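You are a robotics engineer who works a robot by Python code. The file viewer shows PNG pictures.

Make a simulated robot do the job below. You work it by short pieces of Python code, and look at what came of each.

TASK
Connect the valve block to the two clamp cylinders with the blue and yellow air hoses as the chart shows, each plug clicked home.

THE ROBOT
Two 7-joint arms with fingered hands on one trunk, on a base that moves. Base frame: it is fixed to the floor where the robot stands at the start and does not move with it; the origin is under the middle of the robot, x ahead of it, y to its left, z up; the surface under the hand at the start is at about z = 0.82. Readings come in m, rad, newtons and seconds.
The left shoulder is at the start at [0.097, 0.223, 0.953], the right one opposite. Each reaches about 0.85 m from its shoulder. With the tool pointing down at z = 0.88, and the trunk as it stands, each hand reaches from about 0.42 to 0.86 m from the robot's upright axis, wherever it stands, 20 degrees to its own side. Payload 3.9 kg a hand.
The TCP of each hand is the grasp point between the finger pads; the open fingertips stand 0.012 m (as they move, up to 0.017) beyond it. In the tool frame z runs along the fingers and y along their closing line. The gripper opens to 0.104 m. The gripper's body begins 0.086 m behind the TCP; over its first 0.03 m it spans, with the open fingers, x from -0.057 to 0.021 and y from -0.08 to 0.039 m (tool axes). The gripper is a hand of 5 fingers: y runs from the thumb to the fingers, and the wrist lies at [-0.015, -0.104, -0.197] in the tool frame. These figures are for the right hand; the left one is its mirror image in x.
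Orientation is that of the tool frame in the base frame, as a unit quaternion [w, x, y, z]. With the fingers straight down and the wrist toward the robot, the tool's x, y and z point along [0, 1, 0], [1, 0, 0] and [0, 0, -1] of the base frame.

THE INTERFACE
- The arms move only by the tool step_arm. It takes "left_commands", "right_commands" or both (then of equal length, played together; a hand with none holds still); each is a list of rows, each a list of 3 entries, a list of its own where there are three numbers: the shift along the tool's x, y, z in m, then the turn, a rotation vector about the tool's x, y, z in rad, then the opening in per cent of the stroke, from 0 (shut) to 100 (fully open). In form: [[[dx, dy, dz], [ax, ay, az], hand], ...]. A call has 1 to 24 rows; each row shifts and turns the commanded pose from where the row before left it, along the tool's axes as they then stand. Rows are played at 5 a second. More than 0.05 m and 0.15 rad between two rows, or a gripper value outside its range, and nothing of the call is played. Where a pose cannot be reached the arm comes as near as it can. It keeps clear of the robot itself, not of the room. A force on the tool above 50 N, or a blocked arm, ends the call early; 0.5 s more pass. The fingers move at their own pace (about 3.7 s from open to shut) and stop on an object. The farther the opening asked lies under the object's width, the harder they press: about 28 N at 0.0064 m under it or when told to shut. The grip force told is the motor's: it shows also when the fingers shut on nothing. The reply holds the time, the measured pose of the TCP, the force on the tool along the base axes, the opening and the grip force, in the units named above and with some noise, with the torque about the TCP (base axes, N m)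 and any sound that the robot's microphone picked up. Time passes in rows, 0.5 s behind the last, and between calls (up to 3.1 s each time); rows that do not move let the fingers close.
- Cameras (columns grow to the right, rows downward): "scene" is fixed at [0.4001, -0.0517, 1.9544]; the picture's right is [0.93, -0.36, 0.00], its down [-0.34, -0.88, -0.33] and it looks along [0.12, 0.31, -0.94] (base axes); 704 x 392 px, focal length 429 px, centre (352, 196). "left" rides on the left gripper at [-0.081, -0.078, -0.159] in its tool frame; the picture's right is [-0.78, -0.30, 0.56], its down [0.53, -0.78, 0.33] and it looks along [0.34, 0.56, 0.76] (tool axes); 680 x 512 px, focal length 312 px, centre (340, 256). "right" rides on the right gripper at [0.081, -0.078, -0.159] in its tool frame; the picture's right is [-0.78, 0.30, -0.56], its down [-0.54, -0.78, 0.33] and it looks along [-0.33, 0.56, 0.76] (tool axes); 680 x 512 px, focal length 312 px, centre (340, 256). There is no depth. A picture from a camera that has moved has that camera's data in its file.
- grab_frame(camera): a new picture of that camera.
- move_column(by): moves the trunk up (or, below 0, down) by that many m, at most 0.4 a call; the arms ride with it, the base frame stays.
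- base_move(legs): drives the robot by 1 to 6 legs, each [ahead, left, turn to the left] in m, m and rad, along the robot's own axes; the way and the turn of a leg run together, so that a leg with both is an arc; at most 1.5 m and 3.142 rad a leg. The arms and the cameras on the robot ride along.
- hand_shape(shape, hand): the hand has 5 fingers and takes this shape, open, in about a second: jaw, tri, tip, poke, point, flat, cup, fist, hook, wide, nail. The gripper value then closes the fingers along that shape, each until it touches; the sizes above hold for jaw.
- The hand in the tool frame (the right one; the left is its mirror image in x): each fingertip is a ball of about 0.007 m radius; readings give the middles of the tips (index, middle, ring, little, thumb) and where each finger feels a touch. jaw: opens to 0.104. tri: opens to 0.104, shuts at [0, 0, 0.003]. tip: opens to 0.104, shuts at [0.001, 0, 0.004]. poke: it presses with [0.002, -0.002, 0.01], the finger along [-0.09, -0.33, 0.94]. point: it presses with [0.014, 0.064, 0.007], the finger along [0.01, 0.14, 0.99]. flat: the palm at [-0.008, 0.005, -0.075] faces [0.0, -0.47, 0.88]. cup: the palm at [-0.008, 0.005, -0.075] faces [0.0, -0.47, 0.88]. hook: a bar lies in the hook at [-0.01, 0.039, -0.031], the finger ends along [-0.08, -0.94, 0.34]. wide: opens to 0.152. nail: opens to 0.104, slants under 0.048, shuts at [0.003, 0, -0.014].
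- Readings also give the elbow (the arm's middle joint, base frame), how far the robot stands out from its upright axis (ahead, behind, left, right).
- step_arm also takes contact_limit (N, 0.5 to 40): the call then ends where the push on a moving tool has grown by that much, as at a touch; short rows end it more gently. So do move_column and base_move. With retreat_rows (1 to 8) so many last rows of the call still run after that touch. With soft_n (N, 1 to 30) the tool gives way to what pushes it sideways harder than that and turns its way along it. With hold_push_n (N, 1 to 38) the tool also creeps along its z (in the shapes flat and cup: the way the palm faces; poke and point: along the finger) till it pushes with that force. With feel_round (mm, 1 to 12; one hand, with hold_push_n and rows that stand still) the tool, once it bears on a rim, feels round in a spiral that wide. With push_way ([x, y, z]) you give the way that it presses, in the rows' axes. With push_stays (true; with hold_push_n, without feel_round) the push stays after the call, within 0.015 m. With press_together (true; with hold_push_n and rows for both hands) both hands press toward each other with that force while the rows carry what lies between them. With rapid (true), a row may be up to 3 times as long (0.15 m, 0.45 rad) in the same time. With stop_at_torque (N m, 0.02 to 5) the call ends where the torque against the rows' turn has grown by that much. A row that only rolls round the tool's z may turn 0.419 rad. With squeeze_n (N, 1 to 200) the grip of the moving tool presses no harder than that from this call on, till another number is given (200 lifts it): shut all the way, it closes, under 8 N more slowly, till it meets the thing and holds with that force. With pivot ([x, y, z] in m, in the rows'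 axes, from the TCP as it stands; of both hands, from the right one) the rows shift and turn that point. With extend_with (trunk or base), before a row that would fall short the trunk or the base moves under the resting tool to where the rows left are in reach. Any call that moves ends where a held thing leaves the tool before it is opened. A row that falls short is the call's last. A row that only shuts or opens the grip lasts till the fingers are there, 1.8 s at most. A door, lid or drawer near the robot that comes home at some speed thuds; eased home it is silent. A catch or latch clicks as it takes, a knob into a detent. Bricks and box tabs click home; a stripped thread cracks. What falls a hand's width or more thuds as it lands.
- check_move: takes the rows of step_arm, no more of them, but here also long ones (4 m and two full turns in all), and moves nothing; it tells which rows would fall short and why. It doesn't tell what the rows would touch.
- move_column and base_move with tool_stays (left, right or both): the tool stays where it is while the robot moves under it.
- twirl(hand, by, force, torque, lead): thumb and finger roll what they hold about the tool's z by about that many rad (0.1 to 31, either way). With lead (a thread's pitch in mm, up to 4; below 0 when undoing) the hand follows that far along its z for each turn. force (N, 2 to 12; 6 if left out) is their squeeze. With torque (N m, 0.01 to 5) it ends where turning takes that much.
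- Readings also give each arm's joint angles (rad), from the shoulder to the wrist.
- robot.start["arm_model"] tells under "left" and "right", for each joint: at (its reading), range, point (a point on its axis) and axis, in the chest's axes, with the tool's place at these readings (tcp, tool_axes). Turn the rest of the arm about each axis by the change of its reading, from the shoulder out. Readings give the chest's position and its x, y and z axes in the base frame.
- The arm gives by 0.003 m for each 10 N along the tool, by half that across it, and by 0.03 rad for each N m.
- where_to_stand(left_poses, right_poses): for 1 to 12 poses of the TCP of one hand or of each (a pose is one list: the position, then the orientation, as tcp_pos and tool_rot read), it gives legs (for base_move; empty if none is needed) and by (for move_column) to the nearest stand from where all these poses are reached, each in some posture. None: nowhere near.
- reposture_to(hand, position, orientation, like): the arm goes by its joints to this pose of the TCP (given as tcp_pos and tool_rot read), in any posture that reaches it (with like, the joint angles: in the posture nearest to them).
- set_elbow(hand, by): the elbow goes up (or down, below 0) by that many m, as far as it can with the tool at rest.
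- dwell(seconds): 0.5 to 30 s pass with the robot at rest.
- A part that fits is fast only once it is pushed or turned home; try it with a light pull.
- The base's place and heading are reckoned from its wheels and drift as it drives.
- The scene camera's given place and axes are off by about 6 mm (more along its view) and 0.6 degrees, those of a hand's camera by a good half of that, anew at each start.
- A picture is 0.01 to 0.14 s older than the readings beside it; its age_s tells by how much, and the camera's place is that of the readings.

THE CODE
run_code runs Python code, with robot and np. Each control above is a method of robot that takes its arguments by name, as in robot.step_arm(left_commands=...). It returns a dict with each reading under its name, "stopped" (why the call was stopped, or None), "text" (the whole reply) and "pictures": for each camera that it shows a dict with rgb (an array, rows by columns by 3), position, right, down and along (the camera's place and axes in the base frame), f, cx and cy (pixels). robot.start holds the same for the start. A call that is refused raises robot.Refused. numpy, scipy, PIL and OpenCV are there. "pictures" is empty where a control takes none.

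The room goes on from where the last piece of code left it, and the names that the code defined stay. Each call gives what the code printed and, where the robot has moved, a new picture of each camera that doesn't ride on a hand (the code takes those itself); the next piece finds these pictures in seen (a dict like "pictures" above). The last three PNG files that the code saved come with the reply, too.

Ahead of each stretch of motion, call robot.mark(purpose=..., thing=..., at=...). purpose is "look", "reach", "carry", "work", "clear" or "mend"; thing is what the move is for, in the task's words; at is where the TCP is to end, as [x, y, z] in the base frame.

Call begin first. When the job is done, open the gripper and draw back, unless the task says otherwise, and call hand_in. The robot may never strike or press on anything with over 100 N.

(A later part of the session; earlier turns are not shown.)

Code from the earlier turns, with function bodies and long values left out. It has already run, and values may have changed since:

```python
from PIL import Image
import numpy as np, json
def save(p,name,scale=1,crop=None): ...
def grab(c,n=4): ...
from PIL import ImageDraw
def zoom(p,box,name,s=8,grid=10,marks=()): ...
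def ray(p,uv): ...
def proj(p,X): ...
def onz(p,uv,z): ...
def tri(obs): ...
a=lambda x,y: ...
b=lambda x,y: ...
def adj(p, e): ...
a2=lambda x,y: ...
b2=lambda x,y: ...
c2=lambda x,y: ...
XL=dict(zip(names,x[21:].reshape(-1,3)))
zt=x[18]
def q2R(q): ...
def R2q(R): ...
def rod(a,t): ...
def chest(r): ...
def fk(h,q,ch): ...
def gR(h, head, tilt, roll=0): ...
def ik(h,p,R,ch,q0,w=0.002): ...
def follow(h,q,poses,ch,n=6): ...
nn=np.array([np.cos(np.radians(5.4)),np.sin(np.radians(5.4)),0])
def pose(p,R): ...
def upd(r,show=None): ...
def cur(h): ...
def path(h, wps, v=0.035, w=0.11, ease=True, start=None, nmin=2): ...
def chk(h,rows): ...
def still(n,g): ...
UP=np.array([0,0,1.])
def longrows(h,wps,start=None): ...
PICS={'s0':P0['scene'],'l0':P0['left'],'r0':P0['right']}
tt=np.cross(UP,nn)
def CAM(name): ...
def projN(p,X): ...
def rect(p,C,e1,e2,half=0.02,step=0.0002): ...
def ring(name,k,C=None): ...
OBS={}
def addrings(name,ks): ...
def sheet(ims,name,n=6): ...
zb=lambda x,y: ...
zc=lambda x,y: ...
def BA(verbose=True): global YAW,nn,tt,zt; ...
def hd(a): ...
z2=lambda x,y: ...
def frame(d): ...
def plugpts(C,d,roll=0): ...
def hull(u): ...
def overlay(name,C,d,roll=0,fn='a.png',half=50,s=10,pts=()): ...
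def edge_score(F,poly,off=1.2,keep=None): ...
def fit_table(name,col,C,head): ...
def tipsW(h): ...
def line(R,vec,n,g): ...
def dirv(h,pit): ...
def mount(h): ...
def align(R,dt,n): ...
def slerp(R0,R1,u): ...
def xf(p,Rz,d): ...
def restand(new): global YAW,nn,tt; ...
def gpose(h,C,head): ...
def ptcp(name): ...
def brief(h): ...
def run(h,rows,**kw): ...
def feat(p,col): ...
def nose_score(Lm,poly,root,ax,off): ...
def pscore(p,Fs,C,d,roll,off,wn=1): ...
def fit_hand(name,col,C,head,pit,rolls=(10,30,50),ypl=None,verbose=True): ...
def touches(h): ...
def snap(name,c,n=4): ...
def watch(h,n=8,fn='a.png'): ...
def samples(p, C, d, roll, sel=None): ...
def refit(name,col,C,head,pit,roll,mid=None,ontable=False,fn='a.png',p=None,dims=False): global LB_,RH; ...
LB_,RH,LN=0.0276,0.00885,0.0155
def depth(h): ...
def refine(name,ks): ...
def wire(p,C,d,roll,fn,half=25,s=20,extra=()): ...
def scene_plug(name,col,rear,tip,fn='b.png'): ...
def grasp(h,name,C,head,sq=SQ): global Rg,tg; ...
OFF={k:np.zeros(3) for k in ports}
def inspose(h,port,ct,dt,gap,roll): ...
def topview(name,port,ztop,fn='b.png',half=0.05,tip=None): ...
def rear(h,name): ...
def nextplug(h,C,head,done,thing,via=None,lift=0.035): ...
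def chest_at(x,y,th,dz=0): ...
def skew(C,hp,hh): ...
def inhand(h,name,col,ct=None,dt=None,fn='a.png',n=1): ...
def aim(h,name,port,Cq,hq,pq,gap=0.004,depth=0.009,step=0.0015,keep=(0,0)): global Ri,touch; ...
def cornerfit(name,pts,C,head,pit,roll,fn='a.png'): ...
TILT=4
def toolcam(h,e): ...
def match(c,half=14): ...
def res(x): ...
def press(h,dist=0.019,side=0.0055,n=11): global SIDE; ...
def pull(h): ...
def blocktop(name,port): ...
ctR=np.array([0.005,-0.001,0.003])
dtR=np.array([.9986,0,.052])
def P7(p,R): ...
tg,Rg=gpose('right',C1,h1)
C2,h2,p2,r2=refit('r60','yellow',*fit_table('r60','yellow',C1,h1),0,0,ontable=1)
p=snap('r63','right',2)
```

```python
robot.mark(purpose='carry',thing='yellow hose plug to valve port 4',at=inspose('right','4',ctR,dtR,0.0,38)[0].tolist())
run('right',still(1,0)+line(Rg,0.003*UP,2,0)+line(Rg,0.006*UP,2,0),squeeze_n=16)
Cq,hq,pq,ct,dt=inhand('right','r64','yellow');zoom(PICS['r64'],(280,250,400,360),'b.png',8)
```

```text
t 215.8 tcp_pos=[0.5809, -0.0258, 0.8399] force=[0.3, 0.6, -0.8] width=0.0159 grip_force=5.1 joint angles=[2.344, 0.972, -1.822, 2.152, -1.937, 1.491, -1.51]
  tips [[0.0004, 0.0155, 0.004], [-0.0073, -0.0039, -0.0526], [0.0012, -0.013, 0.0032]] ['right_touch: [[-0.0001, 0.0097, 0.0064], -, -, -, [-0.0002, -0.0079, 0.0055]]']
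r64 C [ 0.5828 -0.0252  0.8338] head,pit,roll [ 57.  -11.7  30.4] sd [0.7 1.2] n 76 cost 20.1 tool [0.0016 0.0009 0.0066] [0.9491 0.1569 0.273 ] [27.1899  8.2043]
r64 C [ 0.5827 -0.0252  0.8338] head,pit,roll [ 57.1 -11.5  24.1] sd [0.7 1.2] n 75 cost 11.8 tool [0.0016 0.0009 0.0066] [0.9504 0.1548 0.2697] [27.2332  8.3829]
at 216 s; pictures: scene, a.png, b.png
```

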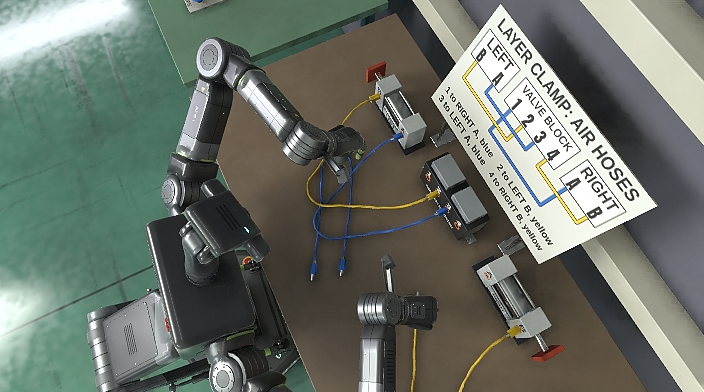

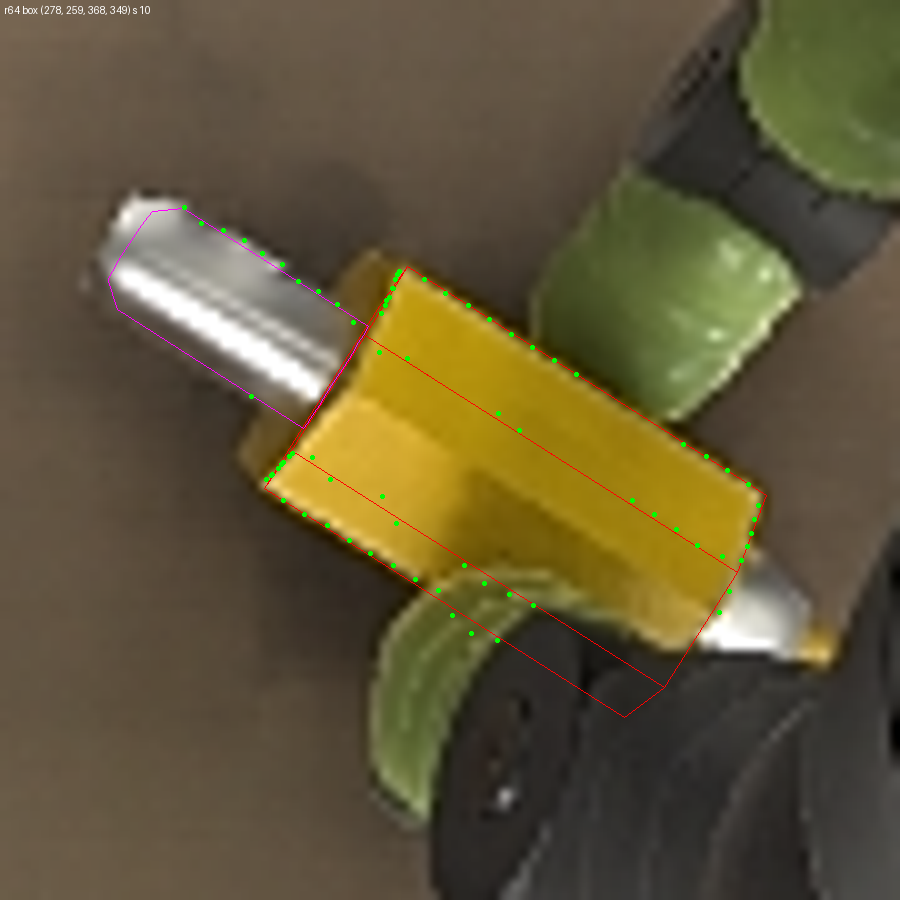

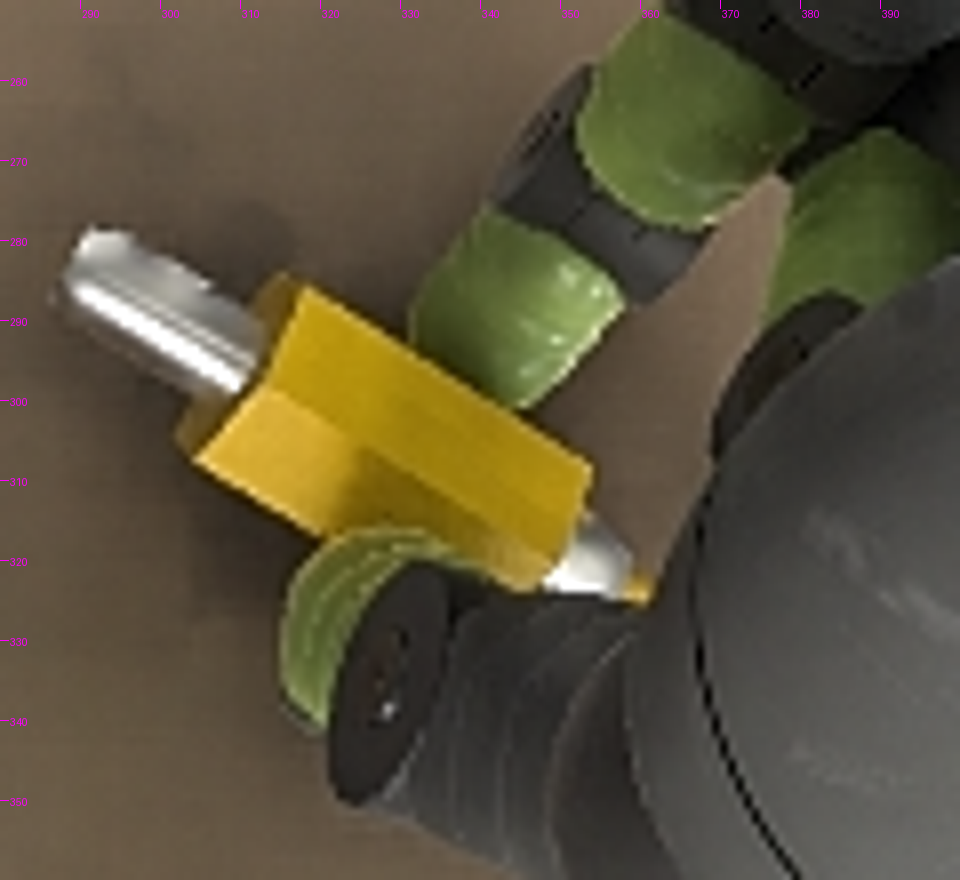

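```python
robot.mark(purpose='mend',thing='deeper grip on the yellow hose plug',at=(tg-0.001*UP).tolist())
run('right',line(Rg,-0.0065*UP,2,0)+still(1,27)+line(Rg,-0.0033*UP,2,27),squeeze_n=16)
p=snap('r65','right',2);print(ptcp('r65')[0],tg)
refit('r65','yellow',*fit_table('r65','yellow',C2,h2),0,0,ontable=1,dims=True,fn='a.png')
```

```text
t 218.0 tcp_pos=[0.5802, -0.0252, 0.8322] force=[0.3, 0.1, 2.2] width=0.0288 grip_force=0.1 joint angles=[2.325, 0.977, -1.831, 2.169, -1.965, 1.482, -1.492]
  tips [[0.0004, 0.0203, 0.0035], [-0.0096, -0.0046, -0.0469], [0.0, -0.0203, 0.0023]] ['right_touch: [[0.0033, 0.0226, 0.0119], -, -, -, -]']
[ 0.579  -0.0252  0.8301] [ 0.5794 -0.0246  0.8315]
r65 C [ 0.5819 -0.021   0.8285] head,pit,roll [64.6 -0.1 -0. ] sd [0.3 0.3] n 97 cost 6.7 tool [0.0048 0.0009 0.002 ] [0.9966 0.0269 0.0776] [27.7332  9.0113]
at 218 s; pictures: scene, a.png
```

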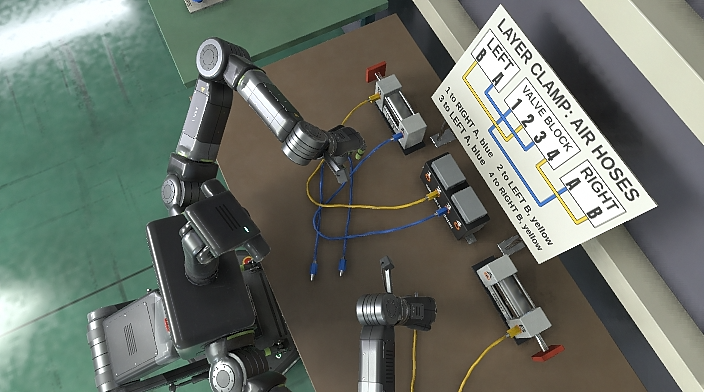

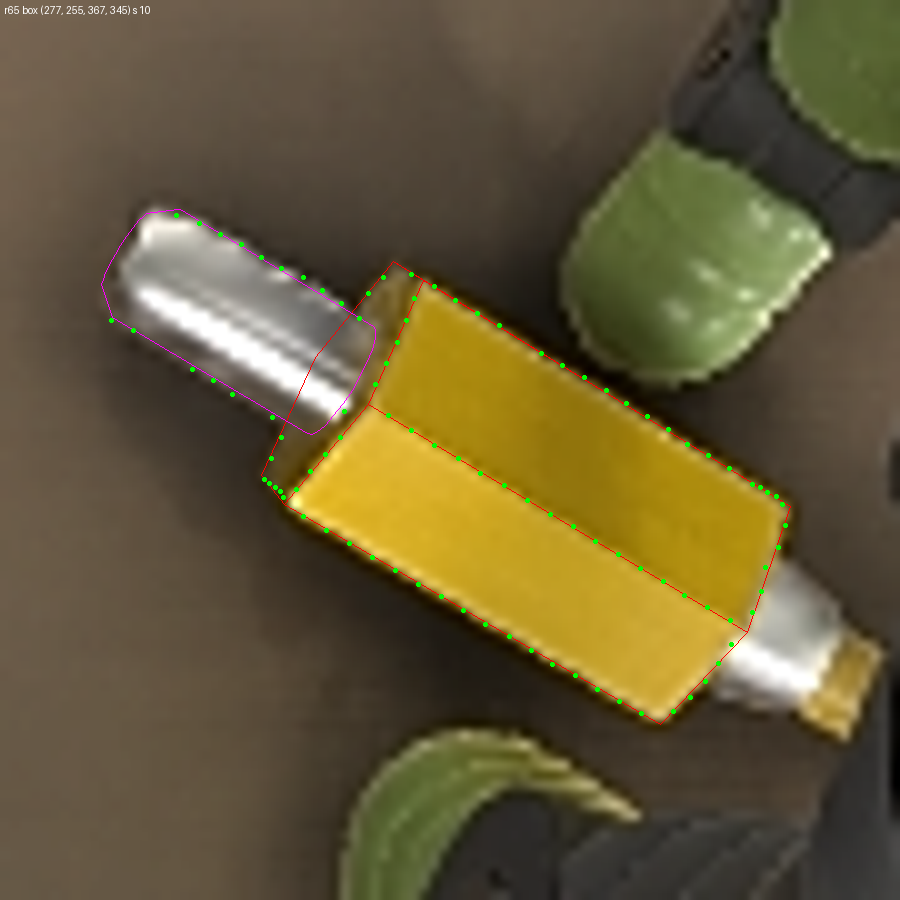

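```python
for h_ in ['left','right']:
    D=np.array([PICS[n]['tcp'][1].T@(ptcp(n)[0]-PICS[n]['tcp'][0]) for n in PICS if PICS[n].get('cam')==h_ and 'tcp' in PICS[n]])
    print(h_,(D[-16:]*1e3).round(1).tolist())
R1=gR('right',65.,TILT,-4);p0=np.zeros(3)
rows=path('right',[(0.0012*Rg[:,1]-0.0007*UP,R1,24)],v=0.002,w=0.04,ease=False,start=(p0,Rg));Rg=R1
run('right',rows+still(3,0),squeeze_n=16)
p=snap('r66','right',2);zoom(p,(280,250,400,360),'a.png',8);print(ptcp('r66')[0],tg)
```

```text
left [[0.5, -0.9, -1.3], [0.4, -0.9, -1.3], [0.4, -0.8, -1.2], [-0.1, -1.1, 1.6], [-0.3, 0.2, -0.8], [0.3, -0.5, 1.7], [0.7, -0.8, -1.4], [0.2, -0.9, -0.5], [0.6, 1.2, 0.3], [-1.3, -0.1, 0.3], [0.0, -0.4, 0.2], [0.7, 1.3, 0.3], [-1.1, 1.5, -0.1], [-1.6, 1.2, 1.0], [-0.6, 0.7, 1.5], [0.3, 1.0, 0.6]]
right [[0.4, -1.7, 2.4], [0.4, 0.4, -0.2], [-0.9, 0.1, 1.7], [-0.6, 1.5, 3.0], [-0.6, 1.5, 3.0], [-0.6, 0.3, 2.6], [-2.6, 1.3, 3.2], [-0.2, 1.0, 0.8], [0.6, 0.5, 1.7], [-1.7, 0.8, 2.2], [-0.3, -0.4, 2.0], [-0.0, 1.4, 2.2], [-0.1, 1.4, 2.1], [-0.0, 1.4, 2.0], [-0.8, 0.5, -0.4], [-0.6, -1.1, 2.1]]
t 219.7 tcp_pos=[0.5815, -0.0258, 0.8321] force=[0.2, 0.1, 3.6] width=0.0197 grip_force=12.1 joint angles=[2.321, 0.963, -1.841, 2.201, -2.035, 1.511, -1.429]
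  tips [[0.0012, 0.0132, 0.003], [-0.0085, -0.0029, -0.058], [0.0, -0.0139, 0.0021]] ['right_mean force: [-0.22, 0.23, 3.33]', 'right_touch: [[0.0005, 0.0085, 0.0052], -, -, -, [-0.0002, -0.0089, 0.0048]]']
[ 0.5815 -0.0263  0.8306] [ 0.5794 -0.0246  0.8315]
at 220 s; pictures: scene, a.png
```

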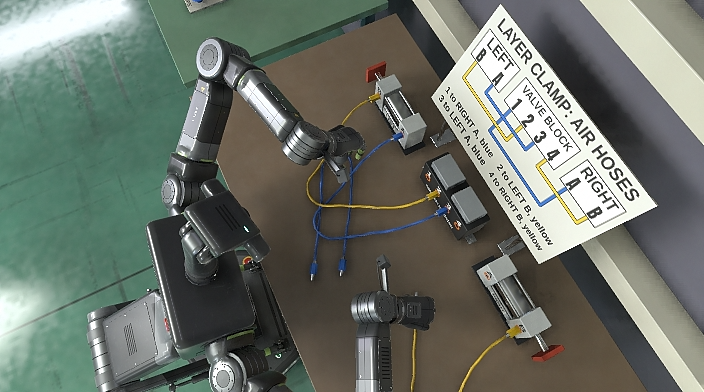

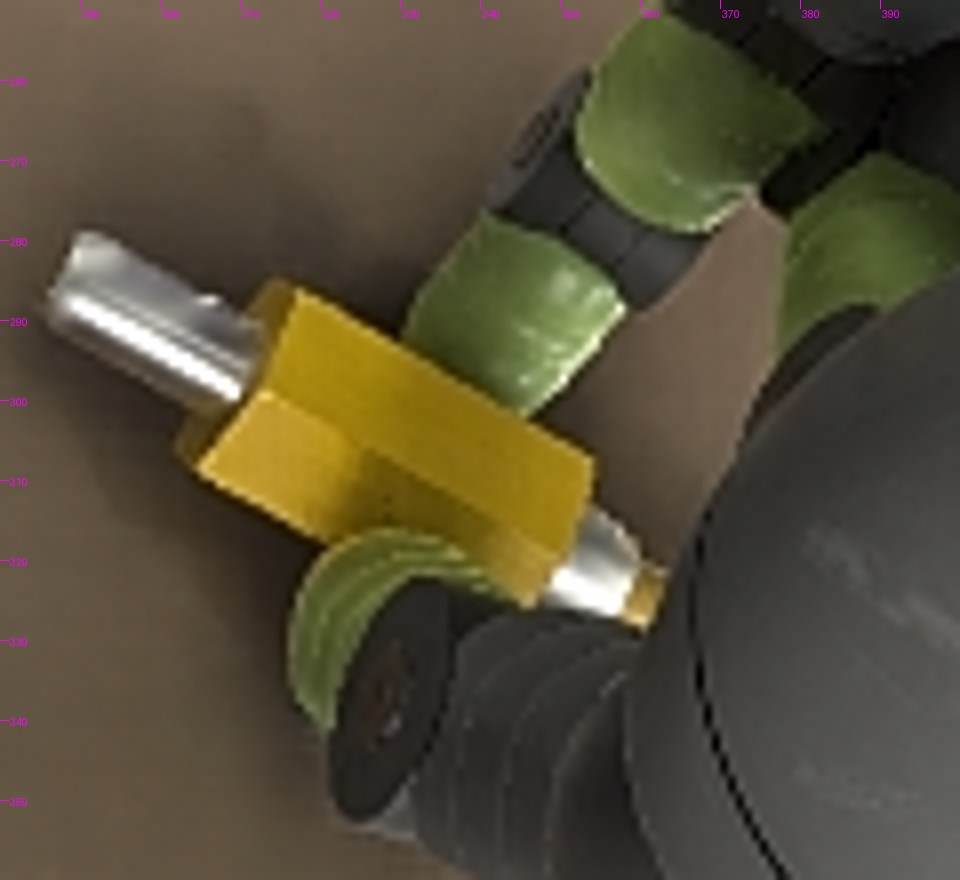

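```python
run('right',still(2,0),squeeze_n=24)
p=snap('r67','right',2);zoom(p,(280,250,400,360),'a.png',8);print(ptcp('r67')[0],tg)
```

```text
t 220.3 tcp_pos=[0.5815, -0.0258, 0.8321] force=[-0.2, 0.9, 3.5] width=0.02 grip_force=12.3 joint angles=[2.321, 0.963, -1.841, 2.201, -2.035, 1.511, -1.429]
  tips [[0.0012, 0.0132, 0.003], [-0.0076, -0.0023, -0.0557], [0.0, -0.0142, 0.001]] ['right_mean force: [-1.02, 0.59, 3.34]', 'right_touch: [[0.0012, 0.0087, 0.0049], -, -, -, [0.0008, -0.0088, 0.0033]]']
[ 0.5815 -0.0263  0.8307] [ 0.5794 -0.0246  0.8315]
at 220 s; pictures: scene, a.png
```

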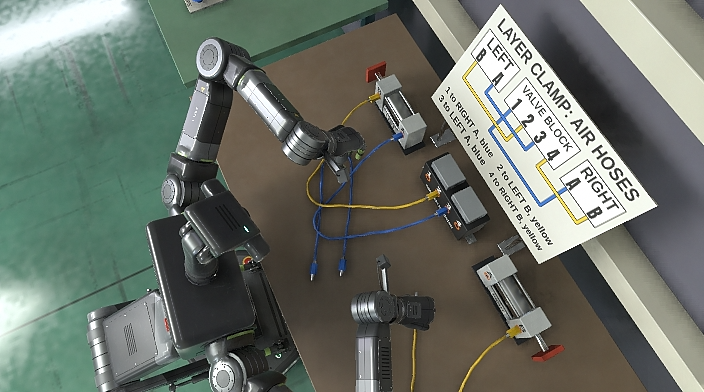

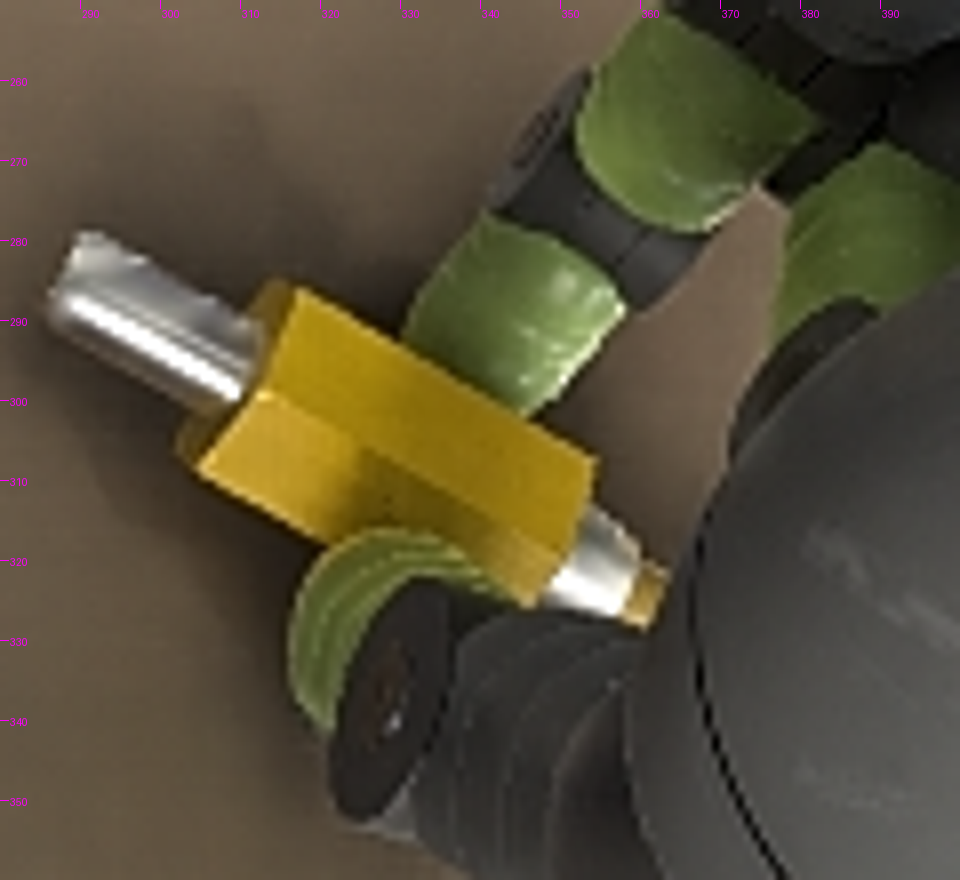

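```python
ct=np.array([0.0048,-0.0005,0.004]);dt=np.array([.9975,0,.07])
pp,Rp=inspose('right','4',ct,dt,0.018,38)
robot.mark(purpose='carry',thing='yellow hose plug to valve port 4',at=inspose('right','4',ct,dt,0.0,38)[0].tolist())
p0,R0=cur('right')
rows=path('right',[(p0+0.012*UP+0.002*hd(65),R0,0),(np.array([0.635,0.075,0.862]),gR('right',38,TILT,12),0)],v=0.011,w=0.05)
print(len(rows),chk('right',rows)[:40])
run('right',rows,squeeze_n=9)
p=snap('r68','right',1);zoom(p,(280,250,400,360),'a.png',8);save(p,'b.png',1.4)
```

```text
14 every row is in reach
right fingertips a
t 223.6 tcp_pos=[0.6333, 0.0763, 0.8606] force=[0.8, 0.2, 0.2] width=0.0138 grip_force=4.8 joint angles=[2.278, 0.496, -1.738, 1.641, -1.649, 1.716, -1.11]
  tips [[0.0011, 0.0134, 0.004], [-0.0079, -0.0025, -0.0531], [0.0012, -0.0135, 0.0029]] ['right_touch: [[0.0006, 0.0076, 0.0056], -, -, -, [0.0009, -0.0081, 0.0059]]']
at 224 s; pictures: scene, a.png, b.png
```

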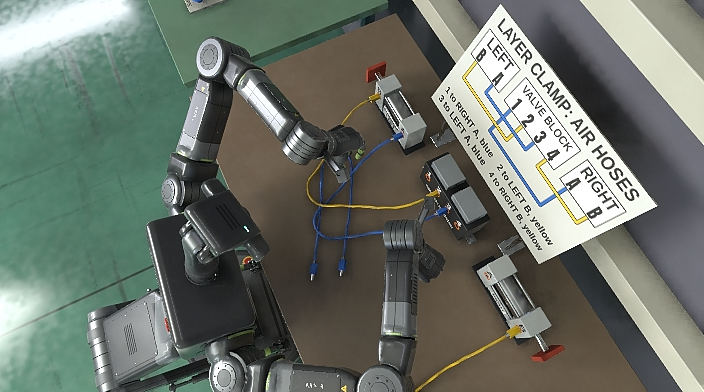

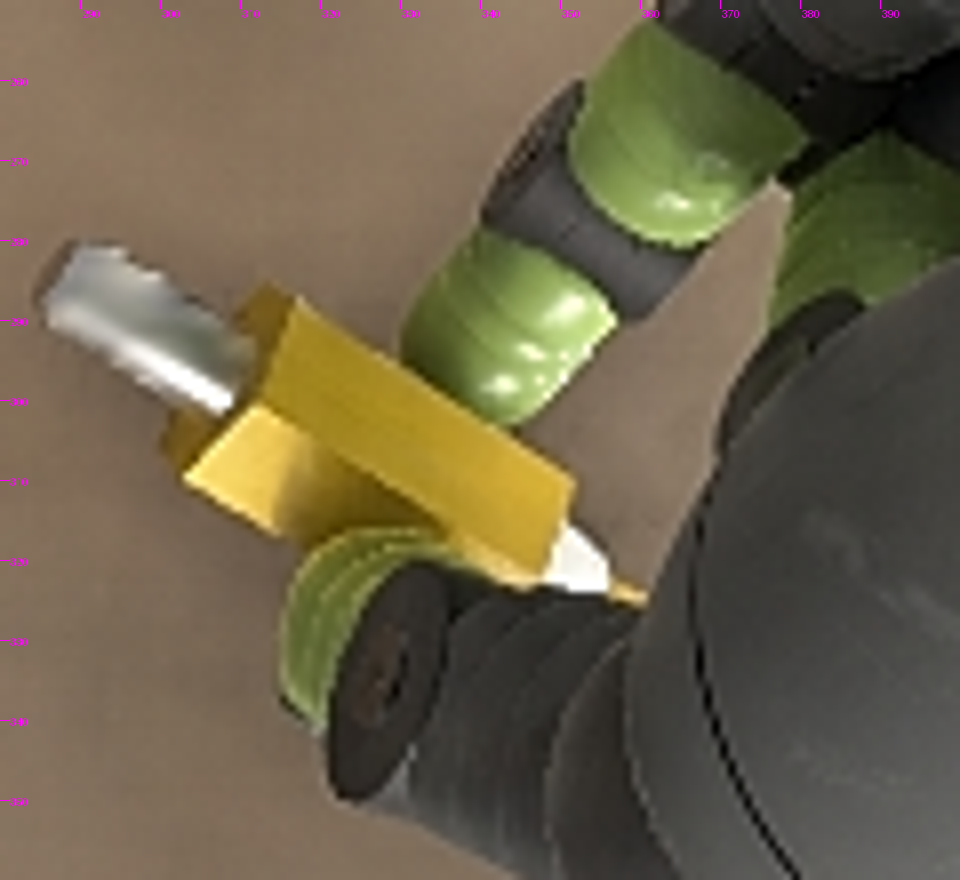

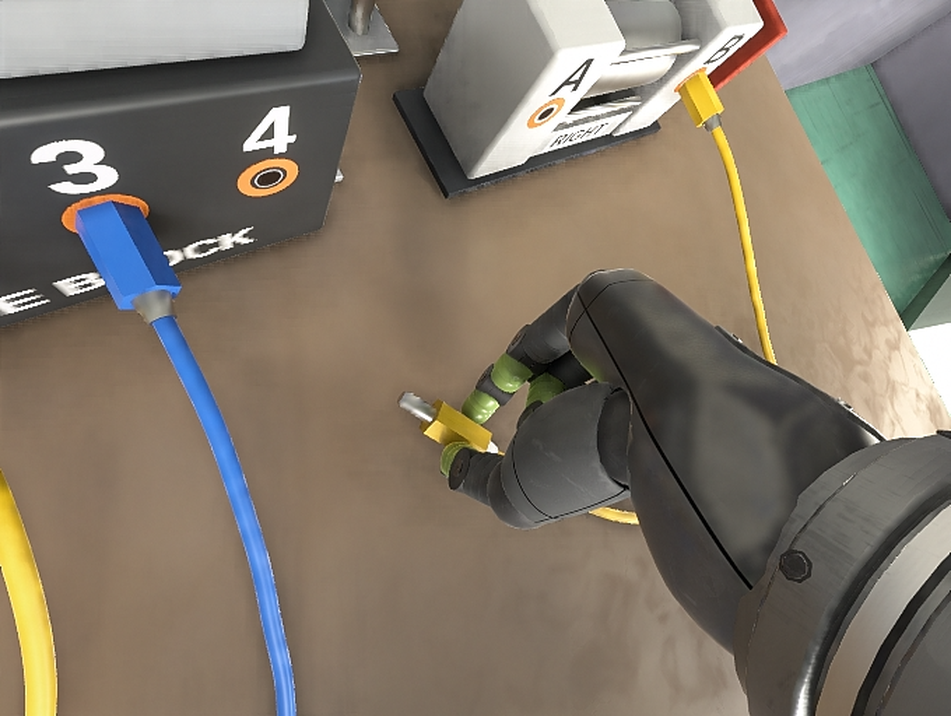

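```python
addrings('r68',['4','RA'])
def fixmid(name):
    p=PICS[name];tp=p['tips'];gap=tp[0][1]-tp[4][1];tc=touches(p['cam']);span=tc[0][1]-tc[4][1]
    m=(np.array(tc[0])+np.array(tc[4]))/2;dz=max(0,(0.0177-0.5*span-0.5*(gap-0.0110))/2*1.732)
    p['mid']=m+np.array([0,0,dz])-(np.array([0,0.0016,0.0021]) if p['cam']=='right' else 0);print('span',span,'gap',gap,'dz',dz,p['mid'])
fixmid('r68');t,R=ptcp('r68');d=R@np.array([.997,0.03,0.03])
c_,h_,p_,r_=t+R@np.array([0.0045,-0.002,0.005]),np.degrees(np.arctan2(d[1],d[0])),np.degrees(np.arcsin(d[2])),14
for i in range(2): c_,h_,p_,r_=refit('r68','yellow',c_,h_,p_,r_,dims=True)
for n_ in ['r59','r68']:
    c=CAM(n_);uv=OBS[(n_,'4')];ray=c['along']+c['right']*(uv[0]-c['cx'])/c['f']+c['down']*(uv[1]-c['cy'])/c['f'];s=((XL['4']-c['position'])@nn)/(ray@nn);e=c['position']+s*ray-XL['4'];print(n_,'t',e@tt,'z',e[2],ray/np.linalg.norm(ray))
for n_ in ['r59','r60','r68']:
    c=CAM(n_);uv=OBS[(n_,'RA')];ray=c['along']+c['right']*(uv[0]-c['cx'])/c['f']+c['down']*(uv[1]-c['cy'])/c['f'];s=((XL['RA']-c['position'])@nn)/(ray@nn);e=c['position']+s*ray-XL['RA'];print(n_,'RA t',e@tt,'z',e[2],ray/np.linalg.norm(ray))
```

```text
r68 4 [192.0931 127.4425] pred diff [2.2001 1.0438]
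r68 RA [389.9206  81.0709] pred diff [0.213  0.4983]
span 0.0157 gap 0.0269 dz 0.0016454000000000006 [ 0.0008 -0.0018  0.0053]
r68 C [0.6375 0.0809 0.8539] head,pit,roll [36.7  3.8 11.9] sd [0.4 1. ] n 78 cost 11.0 tool [ 0.0047 -0.0012  0.005 ] [ 1.      0.0068 -0.0007] [27.7013  8.8872]
r68 C [0.6375 0.0809 0.8539] head,pit,roll [36.7  3.8 11.9] sd [0.4 1. ] n 79 cost 10.6 tool [ 0.0047 -0.0012  0.005 ] [1.     0.0069 0.0001] [27.6871  8.8943]
r59 t -0.0011913734071920762 z -0.0022290873218604457 [ 0.7153  0.1221 -0.6881]
r68 t -0.0011285521448215533 z -0.0013821613779360087 [ 0.4983 -0.1945 -0.8449]
r59 RA t -0.0018889170972758293 z -0.002030882555947522 [ 0.6979 -0.3412 -0.6297]
r60 RA t -0.0009843584030481294 z -0.0010094874597468273 [ 0.8036 -0.3359 -0.4914]
r68 RA t -0.0007923372826831278 z -0.0006969126319092966 [ 0.4077 -0.6873 -0.6012]
at 224 s; pictures: a.png
```

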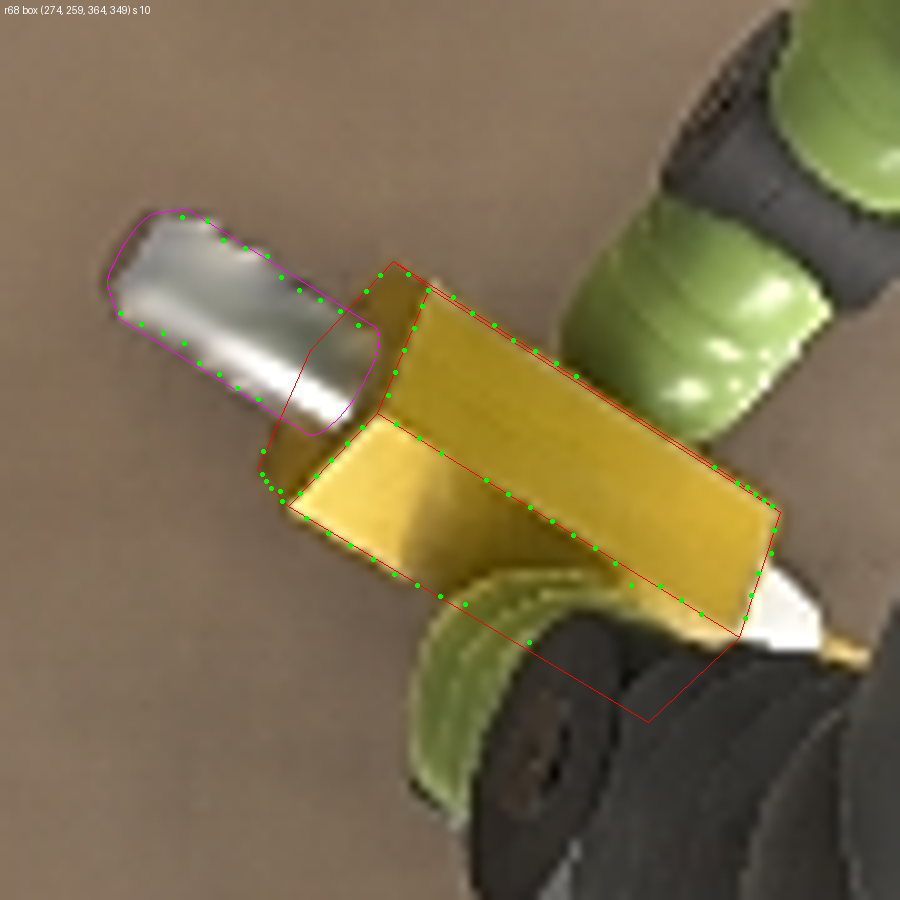

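```python
OFF['4']=-0.0009*tt-0.0004*UP
ct=np.array([0.0047,-0.0012,0.0058]);dt=np.array([1,0.007,0.]);dt/=np.linalg.norm(dt)
pp,Rp=inspose('right','4',ct,dt,0.012,36)
rows=path('right',[(pp-0.03*nn-0.003*tt-0.002*UP,slerp(R,Rp,0.8),0),(pp,Rp,0)],v=0.014,w=0.075,start=ptcp('r68'))
c_=chk('right',rows+line(Rp,0.04*nn,2,0));print(len(rows),c_[:400])
if c_.startswith('every'):
    run('right',rows)
    p=snap('r69','right',1);fixmid('r69');t,R=ptcp('r69');d=R@dt
    Cq,hq,pq,rq=t+R@ct,np.degrees(np.arctan2(d[1],d[0])),np.degrees(np.arcsin(d[2])),36
    for i in range(2): Cq,hq,pq,rq=refit('r69','yellow',Cq,hq,pq,rq,dims=True)
    tip=Cq+dirv(hq,pq)*(LN+LB_/2);e=tip-XL['4'];print('tip',e@nn,e@tt,e[2])
    topview('r69','4',zt+.123,'b.png',half=.06,tip=tip);save(p,'c.png',1.5)
```

```text
11 every row is in reach
right fingertips at the last pose, as now bent (base frame): [[0.749, 0.105, 0.874], [0.742, 0.083, 0.93], [0.725, 0.08, 0.937], [0.713, 0.076, 0.943], [0.747, 0.126, 0.89]]
t 224.5 tcp_pos=[0.6392, 0.0852, 0.8665] force=[-0.1, 0.4, -0.3] width=0.005 grip_force=0.1 joint angles=[2.264, 0.476, -1.707, 1.553, -1.58, 1.735, -1.061]
  tips [[0.0011, 0.0112, 0.0042], [-0.0091, -0.0034, -0.0479], [-0.0002, -0.0101, 0.0027]] ['stopped in row 3 (right hand): the held thing left the tool; the commanded pose is now the measured one']
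Traceback (most recent call last):
  File "code101", line 8, in <module>
    p=snap('r69','right',1);fixmid('r69');t,R=ptcp('r69');d=R@dt
                            ~~~~~~^^^^^^^
  File "code100", line 3, in fixmid
    p=PICS[name];tp=p['tips'];gap=tp[0][1]-tp[4][1];tc=touches(p['cam']);span=tc[0][1]-tc[4][1]
                                                                              ~~^^^
TypeError: 'NoneType' object is not subscriptable
at 225 s; pictures: scene
```

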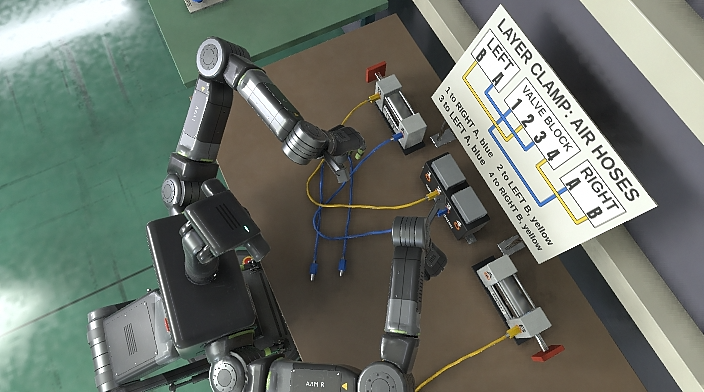

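```python
p=snap('r70','right',3);save(p,'a.png',1.5);p=snap('l70','left',3);save(p,'b.png',1.5);p=snap('s70','scene',4);zoom(p,(340,180,560,392),'c.png',4)
```

```text
at 225 s; pictures: a.png, b.png, c.png
```

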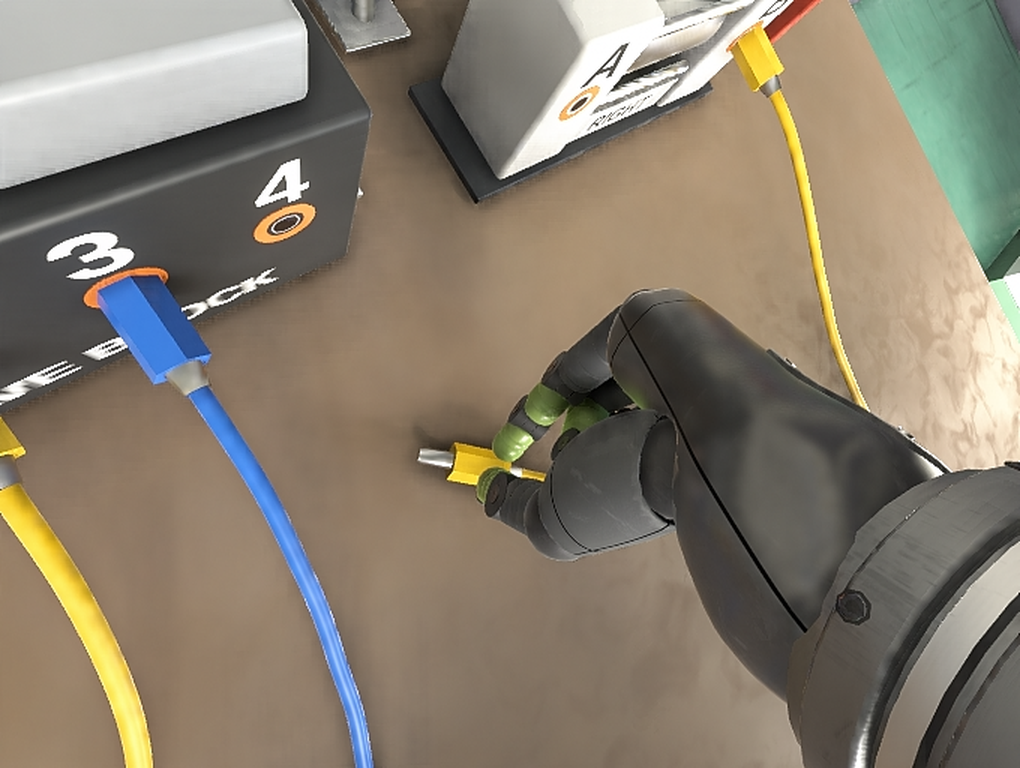

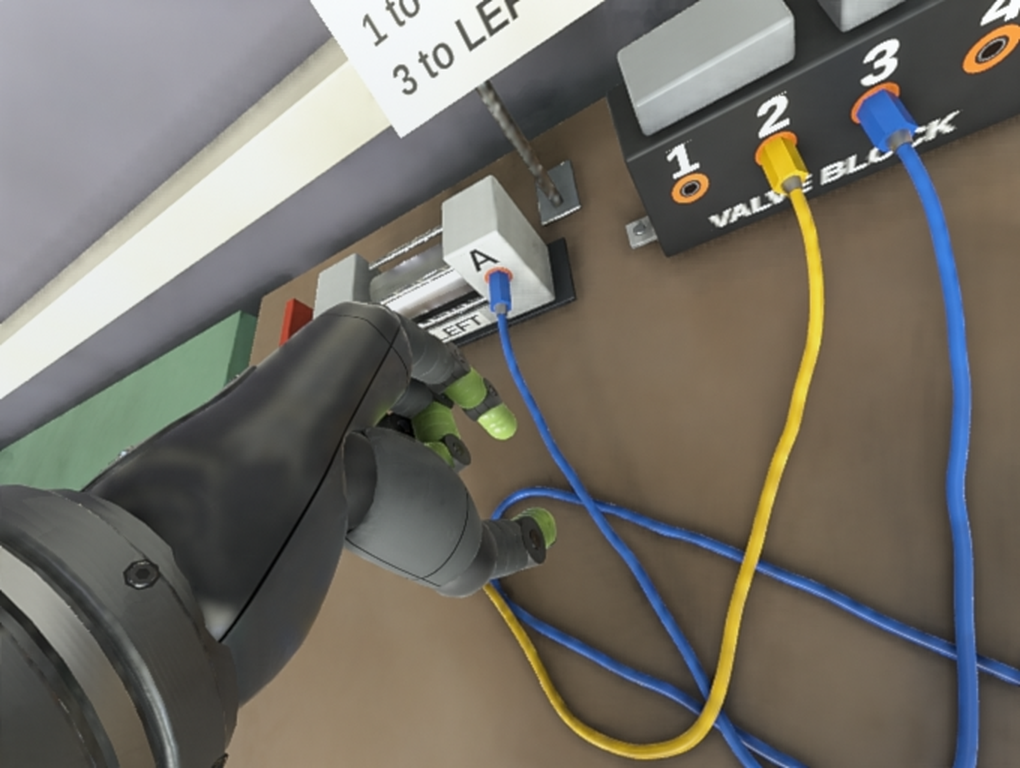

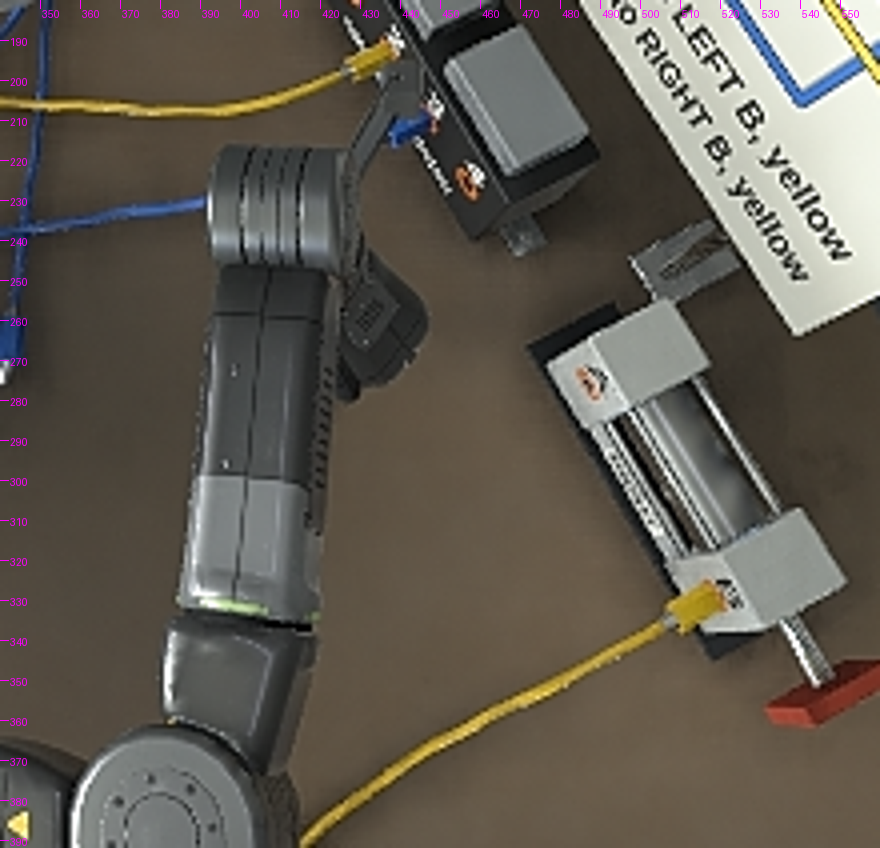

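```python
ims=[]
for n in PICS:
    p=PICS[n]
    if p.get('cam') in('left','right') and 'tips' in p and p['tcp'][0][2]<0.845:
        R=p['tcp'][1]
        print(n,'z %.4f %.4f'%(p['tcp'][0][2],ptcp(n)[0][2]),'tilt %.1f roll %.1f'%(np.degrees(R[2,0]),np.degrees(-R[2,1])),(p['tips'][[0,4]]*1e3).round(1).tolist(),(p['mid']*1e3).round(1))
        box=(310,260,410,360) if p['cam']=='left' else (270,260,370,360)
        im=Image.fromarray(p['rgb']).crop(box).resize((350,350),Image.BICUBIC);ImageDraw.Draw(im).text((3,3),n);ims.append(np.array(im))
sheet(ims,'a.png',5)
```

```text
Traceback (most recent call last):
  File "code103", line 6, in <module>
    print(n,'z %.4f %.4f'%(p['tcp'][0][2],ptcp(n)[0][2]),'tilt %.1f roll %.1f'%(np.degrees(R[2,0]),np.degrees(-R[2,1])),(p['tips'][[0,4]]*1e3).round(1).tolist(),(p['mid']*1e3).round(1))
                                                                                                                                                                  ~^^^^^^^
KeyError: 'mid'
at 225 s; pictures: none, as the robot has not moved
```

```python
ims=[]
for n in PICS:
    p=PICS[n]
    if p.get('cam') in('left','right') and 'tips' in p and p['tips'][0][1]<0.018:
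        R=p['tcp'][1]
        print(n,'z %.4f %.4f'%(p['tcp'][0][2],ptcp(n)[0][2]),'tilt %.1f roll %.1f'%(np.degrees(R[2,0]),np.degrees(-R[2,1])),(p['tips'][[0,4]]*1e3).round(1).tolist(),(p.get('mid',np.zeros(3))*1e3).round(1))
        if p['tcp'][0][2]<0.85:
            box=(310,260,410,360) if p['cam']=='left' else (270,260,370,360)
            im=Image.fromarray(p['rgb']).crop(box).resize((350,350),Image.BICUBIC);ImageDraw.Draw(im).text((3,3),n);ims.append(np.array(im))
sheet(ims,'a.png',4)
```

```text
l4 z 0.8326 0.8322 tilt -24.2 roll 0.3 [[-0.9, 11.1, 4.3], [0.3, -15.9, 2.7]] [0. 0. 0.]
l5 z 0.8734 0.8735 tilt -24.1 roll 0.2 [[-0.9, 11.1, 4.3], [-0.6, -16.7, 1.2]] [0. 0. 0.]
l6 z 0.8817 0.8816 tilt -24.1 roll 0.2 [[-0.9, 11.1, 4.3], [-0.3, -14.9, 2.1]] [0. 0. 0.]
l7 z 0.9043 0.9038 tilt -25.5 roll 15.5 [[-0.8, 6.7, 4.4], [0.9, -11.1, 3.1]] [0. 0. 0.]
l8 z 0.9036 0.9035 tilt -25.5 roll 15.5 [[-1.1, 3.0, 4.5], [1.2, -8.5, 1.7]] [0. 0. 0.]
l10 z 0.8310 0.8324 tilt -3.2 roll 0.0 [[-1.8, 11.0, 2.0], [0.5, -12.9, 1.9]] [0. 0. 0.]
l11 z 0.8609 0.8604 tilt -3.1 roll 0.1 [[-1.8, 11.0, 2.0], [0.1, -14.3, 2.0]] [0. 0. 0.]
l12 z 0.8810 0.8803 tilt -1.9 roll 28.4 [[-1.2, 10.9, 2.1], [-2.9, -12.8, 2.0]] [-2.2  0.2  2.3]
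l13 z 0.8810 0.8802 tilt -1.9 roll 28.4 [[-1.2, 10.9, 2.1], [-2.9, -12.8, 2.0]] [-2.2  0.2  2.3]
l14 z 0.8794 0.8795 tilt -2.1 roll 28.3 [[-1.9, 12.4, 2.1], [-2.9, -12.8, 2.0]] [-2.6  0.8  2.6]
l15 z 0.8836 0.8826 tilt -3.2 roll 28.6 [[-1.3, 13.2, 3.0], [0.7, -13.7, 1.9]] [-0.2  0.3  2.8]
l16 z 0.8818 0.8829 tilt -2.6 roll 28.5 [[-1.9, 12.8, 3.8], [2.2, -10.9, 2.1]] [0.6 0.5 2.9]
l17 z 0.8834 0.8839 tilt -2.5 roll 28.5 [[-1.1, 12.6, 3.9], [5.3, -11.0, 1.1]] [2.7 1.5 2.4]
l20 z 0.8314 0.8317 tilt -3.2 roll -0.1 [[-5.7, 11.1, 3.9], [1.1, -14.1, 3.4]] [-2.2 -1.9  3.6]
l21 z 0.8823 0.8831 tilt -1.4 roll 14.4 [[-5.1, 10.7, 3.6], [-6.7, -15.4, 3.3]] [-5.3 -1.6  4.2]
l22 z 0.8837 0.8839 tilt 0.1 roll 14.7 [[-5.1, 10.7, 3.6], [-6.7, -15.4, 3.3]] [-5.5 -1.6  4.1]
l23 z 0.8824 0.8828 tilt -0.2 roll 14.9 [[-5.1, 10.7, 3.6], [-4.9, -15.5, 2.9]] [-4.5 -1.6  4.2]
l24 z 0.8812 0.8817 tilt 0.3 roll 14.9 [[-1.1, 10.5, 3.5], [2.1, -12.6, 3.5]] [ 1.4 -1.2  3.4]
l26 z 0.8315 0.8317 tilt -2.9 roll -0.2 [[-5.2, 10.4, 3.7], [-1.3, -14.8, 3.3]] [-2.9 -2.2  4.2]
l27 z 0.8842 0.8841 tilt 5.8 roll 29.5 [[-3.6, 10.9, 3.8], [-2.7, -13.9, 2.9]] [-3.4 -1.6  3.4]
l28 z 0.8806 0.8810 tilt -3.2 roll 30.7 [[-3.6, 10.9, 3.8], [-2.7, -13.9, 2.9]] [-3.2 -1.1  3.4]
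l29 z 0.8820 0.8820 tilt -1.9 roll 30.5 [[-0.9, 11.1, 4.3], [2.1, -12.9, 2.2]] [ 0.9 -1.1  3.6]
l31 z 0.8328 0.8313 tilt -4.2 roll -0.1 [[-0.6, 9.4, 4.6], [0.6, -16.9, 2.5]] [ 0.  -3.2  3.2]
l32 z 0.8832 0.8839 tilt -2.7 roll 10.4 [[-0.8, 9.7, 3.5], [-7.2, -16.0, 3.4]] [-3.6 -1.7  3.5]
l33 z 0.8806 0.8797 tilt -10.1 roll 8.3 [[-1.3, 10.9, 4.0], [-3.6, -13.4, 2.4]] [-2.5 -1.1  3.4]
l34 z 0.8819 0.8816 tilt 2.5 roll 13.4 [[-3.8, 9.7, 3.9], [-1.6, -13.7, 1.6]] [-3.1 -1.7  3.6]
l35 z 0.8801 0.8816 tilt 8.1 roll 15.0 [[-1.5, 10.0, 3.3], [-4.6, -13.8, 1.9]] [-3.6 -1.4  3.4]
l36 z 0.8801 0.8816 tilt 8.1 roll 15.0 [[-1.5, 10.0, 3.3], [-4.6, -13.8, 1.9]] [-3.6 -1.4  3.4]
l37 z 0.8801 0.8815 tilt 8.1 roll 15.1 [[-1.6, 10.8, 3.6], [-3.0, -14.9, 2.4]] [-0.8 -1.7  3.3]
l38 z 0.8846 0.8833 tilt 8.1 roll 14.7 [[-1.6, 10.8, 3.6], [-1.8, -15.3, 3.4]] [-0.8 -1.4  3.7]
l39 z 0.8829 0.8836 tilt 8.3 roll 14.8 [[-1.2, 11.9, 4.2], [-0.6, -13.8, 1.8]] [-0.6 -0.8  3.8]
l40 z 0.8833 0.8817 tilt -7.0 roll 8.2 [[-2.3, 11.6, 4.3], [-2.1, -13.3, 1.7]] [-1.1 -0.9  3.4]
l41 z 0.8821 0.8835 tilt -6.2 roll 8.4 [[-2.2, 12.2, 4.0], [9.4, -10.5, 0.7]] [3.7 0.7 2.6]
l42 z 0.8825 0.8831 tilt -6.1 roll 8.4 [[-1.1, 11.0, 3.4], [12.4, -10.5, -0.4]] [5.8 1.1 1.8]
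l45 z 0.8806 0.8804 tilt -16.7 roll 9.4 [[-1.3, 12.4, 4.0], [8.0, -10.7, 0.9]] [3.4 0.1 3. ]
l46 z 0.8805 0.8798 tilt -16.5 roll 9.4 [[-0.3, 13.2, 2.7], [12.1, -10.3, -0.3]] [5.9 1.8 2.4]
l47 z 0.8815 0.8817 tilt -16.7 roll 9.2 [[-0.3, 16.5, 4.6], [9.8, -6.5, -1.2]] [5.3 6.  2.7]
r50 z 0.8317 0.8293 tilt 4.0 roll -0.3 [[0.7, 12.9, 3.2], [-0.4, -13.4, 1.8]] [0.2 0.6 5.2]
r51 z 0.8314 0.8316 tilt 3.9 roll -0.3 [[0.8, 11.1, 2.7], [0.2, -14.1, 2.0]] [ 0.2 -1.   3.2]
r52 z 0.8809 0.8793 tilt 3.4 roll 21.7 [[0.3, 12.9, 2.3], [-0.2, -14.0, 2.9]] [ 0.6 -0.4  2.5]
r53 z 0.8851 0.8818 tilt 2.4 roll 21.4 [[0.8, 12.4, 4.0], [-1.5, -13.1, 2.0]] [-0.1  0.8  3.5]
r54 z 0.8851 0.8818 tilt 2.4 roll 21.4 [[0.8, 12.4, 4.0], [-1.5, -13.1, 2.0]] [-0.1  0.8  3.5]
r55 z 0.8838 0.8813 tilt 2.4 roll 21.4 [[0.8, 12.4, 4.0], [-0.1, -13.1, 2.8]] [0.4 0.6 3.5]
r56 z 0.8840 0.8805 tilt 1.4 roll 21.4 [[-0.4, 14.1, 5.2], [-6.8, -9.9, 1.0]] [-3.2  3.4  2.4]
r57 z 0.8827 0.8816 tilt 2.7 roll 21.5 [[4.9, 10.5, 4.2], [-1.8, -13.2, 1.9]] [ 1.6 -0.3  3.6]
r61 z 0.8325 0.8303 tilt 4.4 roll -0.2 [[1.4, 12.8, 3.4], [-0.4, -14.1, 1.7]] [ 0.8 -0.   4.9]
r62 z 0.8330 0.8309 tilt 4.3 roll -0.3 [[1.3, 12.8, 3.9], [-0.1, -15.3, 2.1]] [0.7 0.  4.7]
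r63 z 0.8320 0.8300 tilt 4.4 roll -0.2 [[1.1, 14.7, 2.4], [-0.1, -12.3, 1.6]] [0.8 1.2 4.2]
r64 z 0.8399 0.8403 tilt 4.3 roll -0.2 [[0.4, 15.5, 4.0], [1.2, -13.0, 3.2]] [-0.2  0.9  6. ]
r66 z 0.8321 0.8306 tilt 4.2 roll -3.9 [[1.2, 13.2, 3.0], [0.0, -13.9, 2.1]] [ 0.2 -0.2  5. ]
r67 z 0.8321 0.8307 tilt 4.2 roll -3.9 [[1.2, 13.2, 3.0], [0.0, -14.2, 1.0]] [ 1.  -0.1  4.1]
r68 z 0.8606 0.8582 tilt 3.8 roll 11.6 [[1.1, 13.4, 4.0], [1.2, -13.5, 2.9]] [ 0.8 -1.8  5.3]
r69 z 0.8665 0.8651 tilt 3.9 roll 16.4 [[1.1, 11.2, 4.2], [-0.2, -10.1, 2.7]] [0.5 0.6 3.4]
r70 z 0.8665 0.8651 tilt 3.9 roll 16.4 [[1.1, 11.2, 4.2], [-0.2, -10.1, 2.7]] [0.5 0.6 3.4]
at 225 s; pictures: a.png
```

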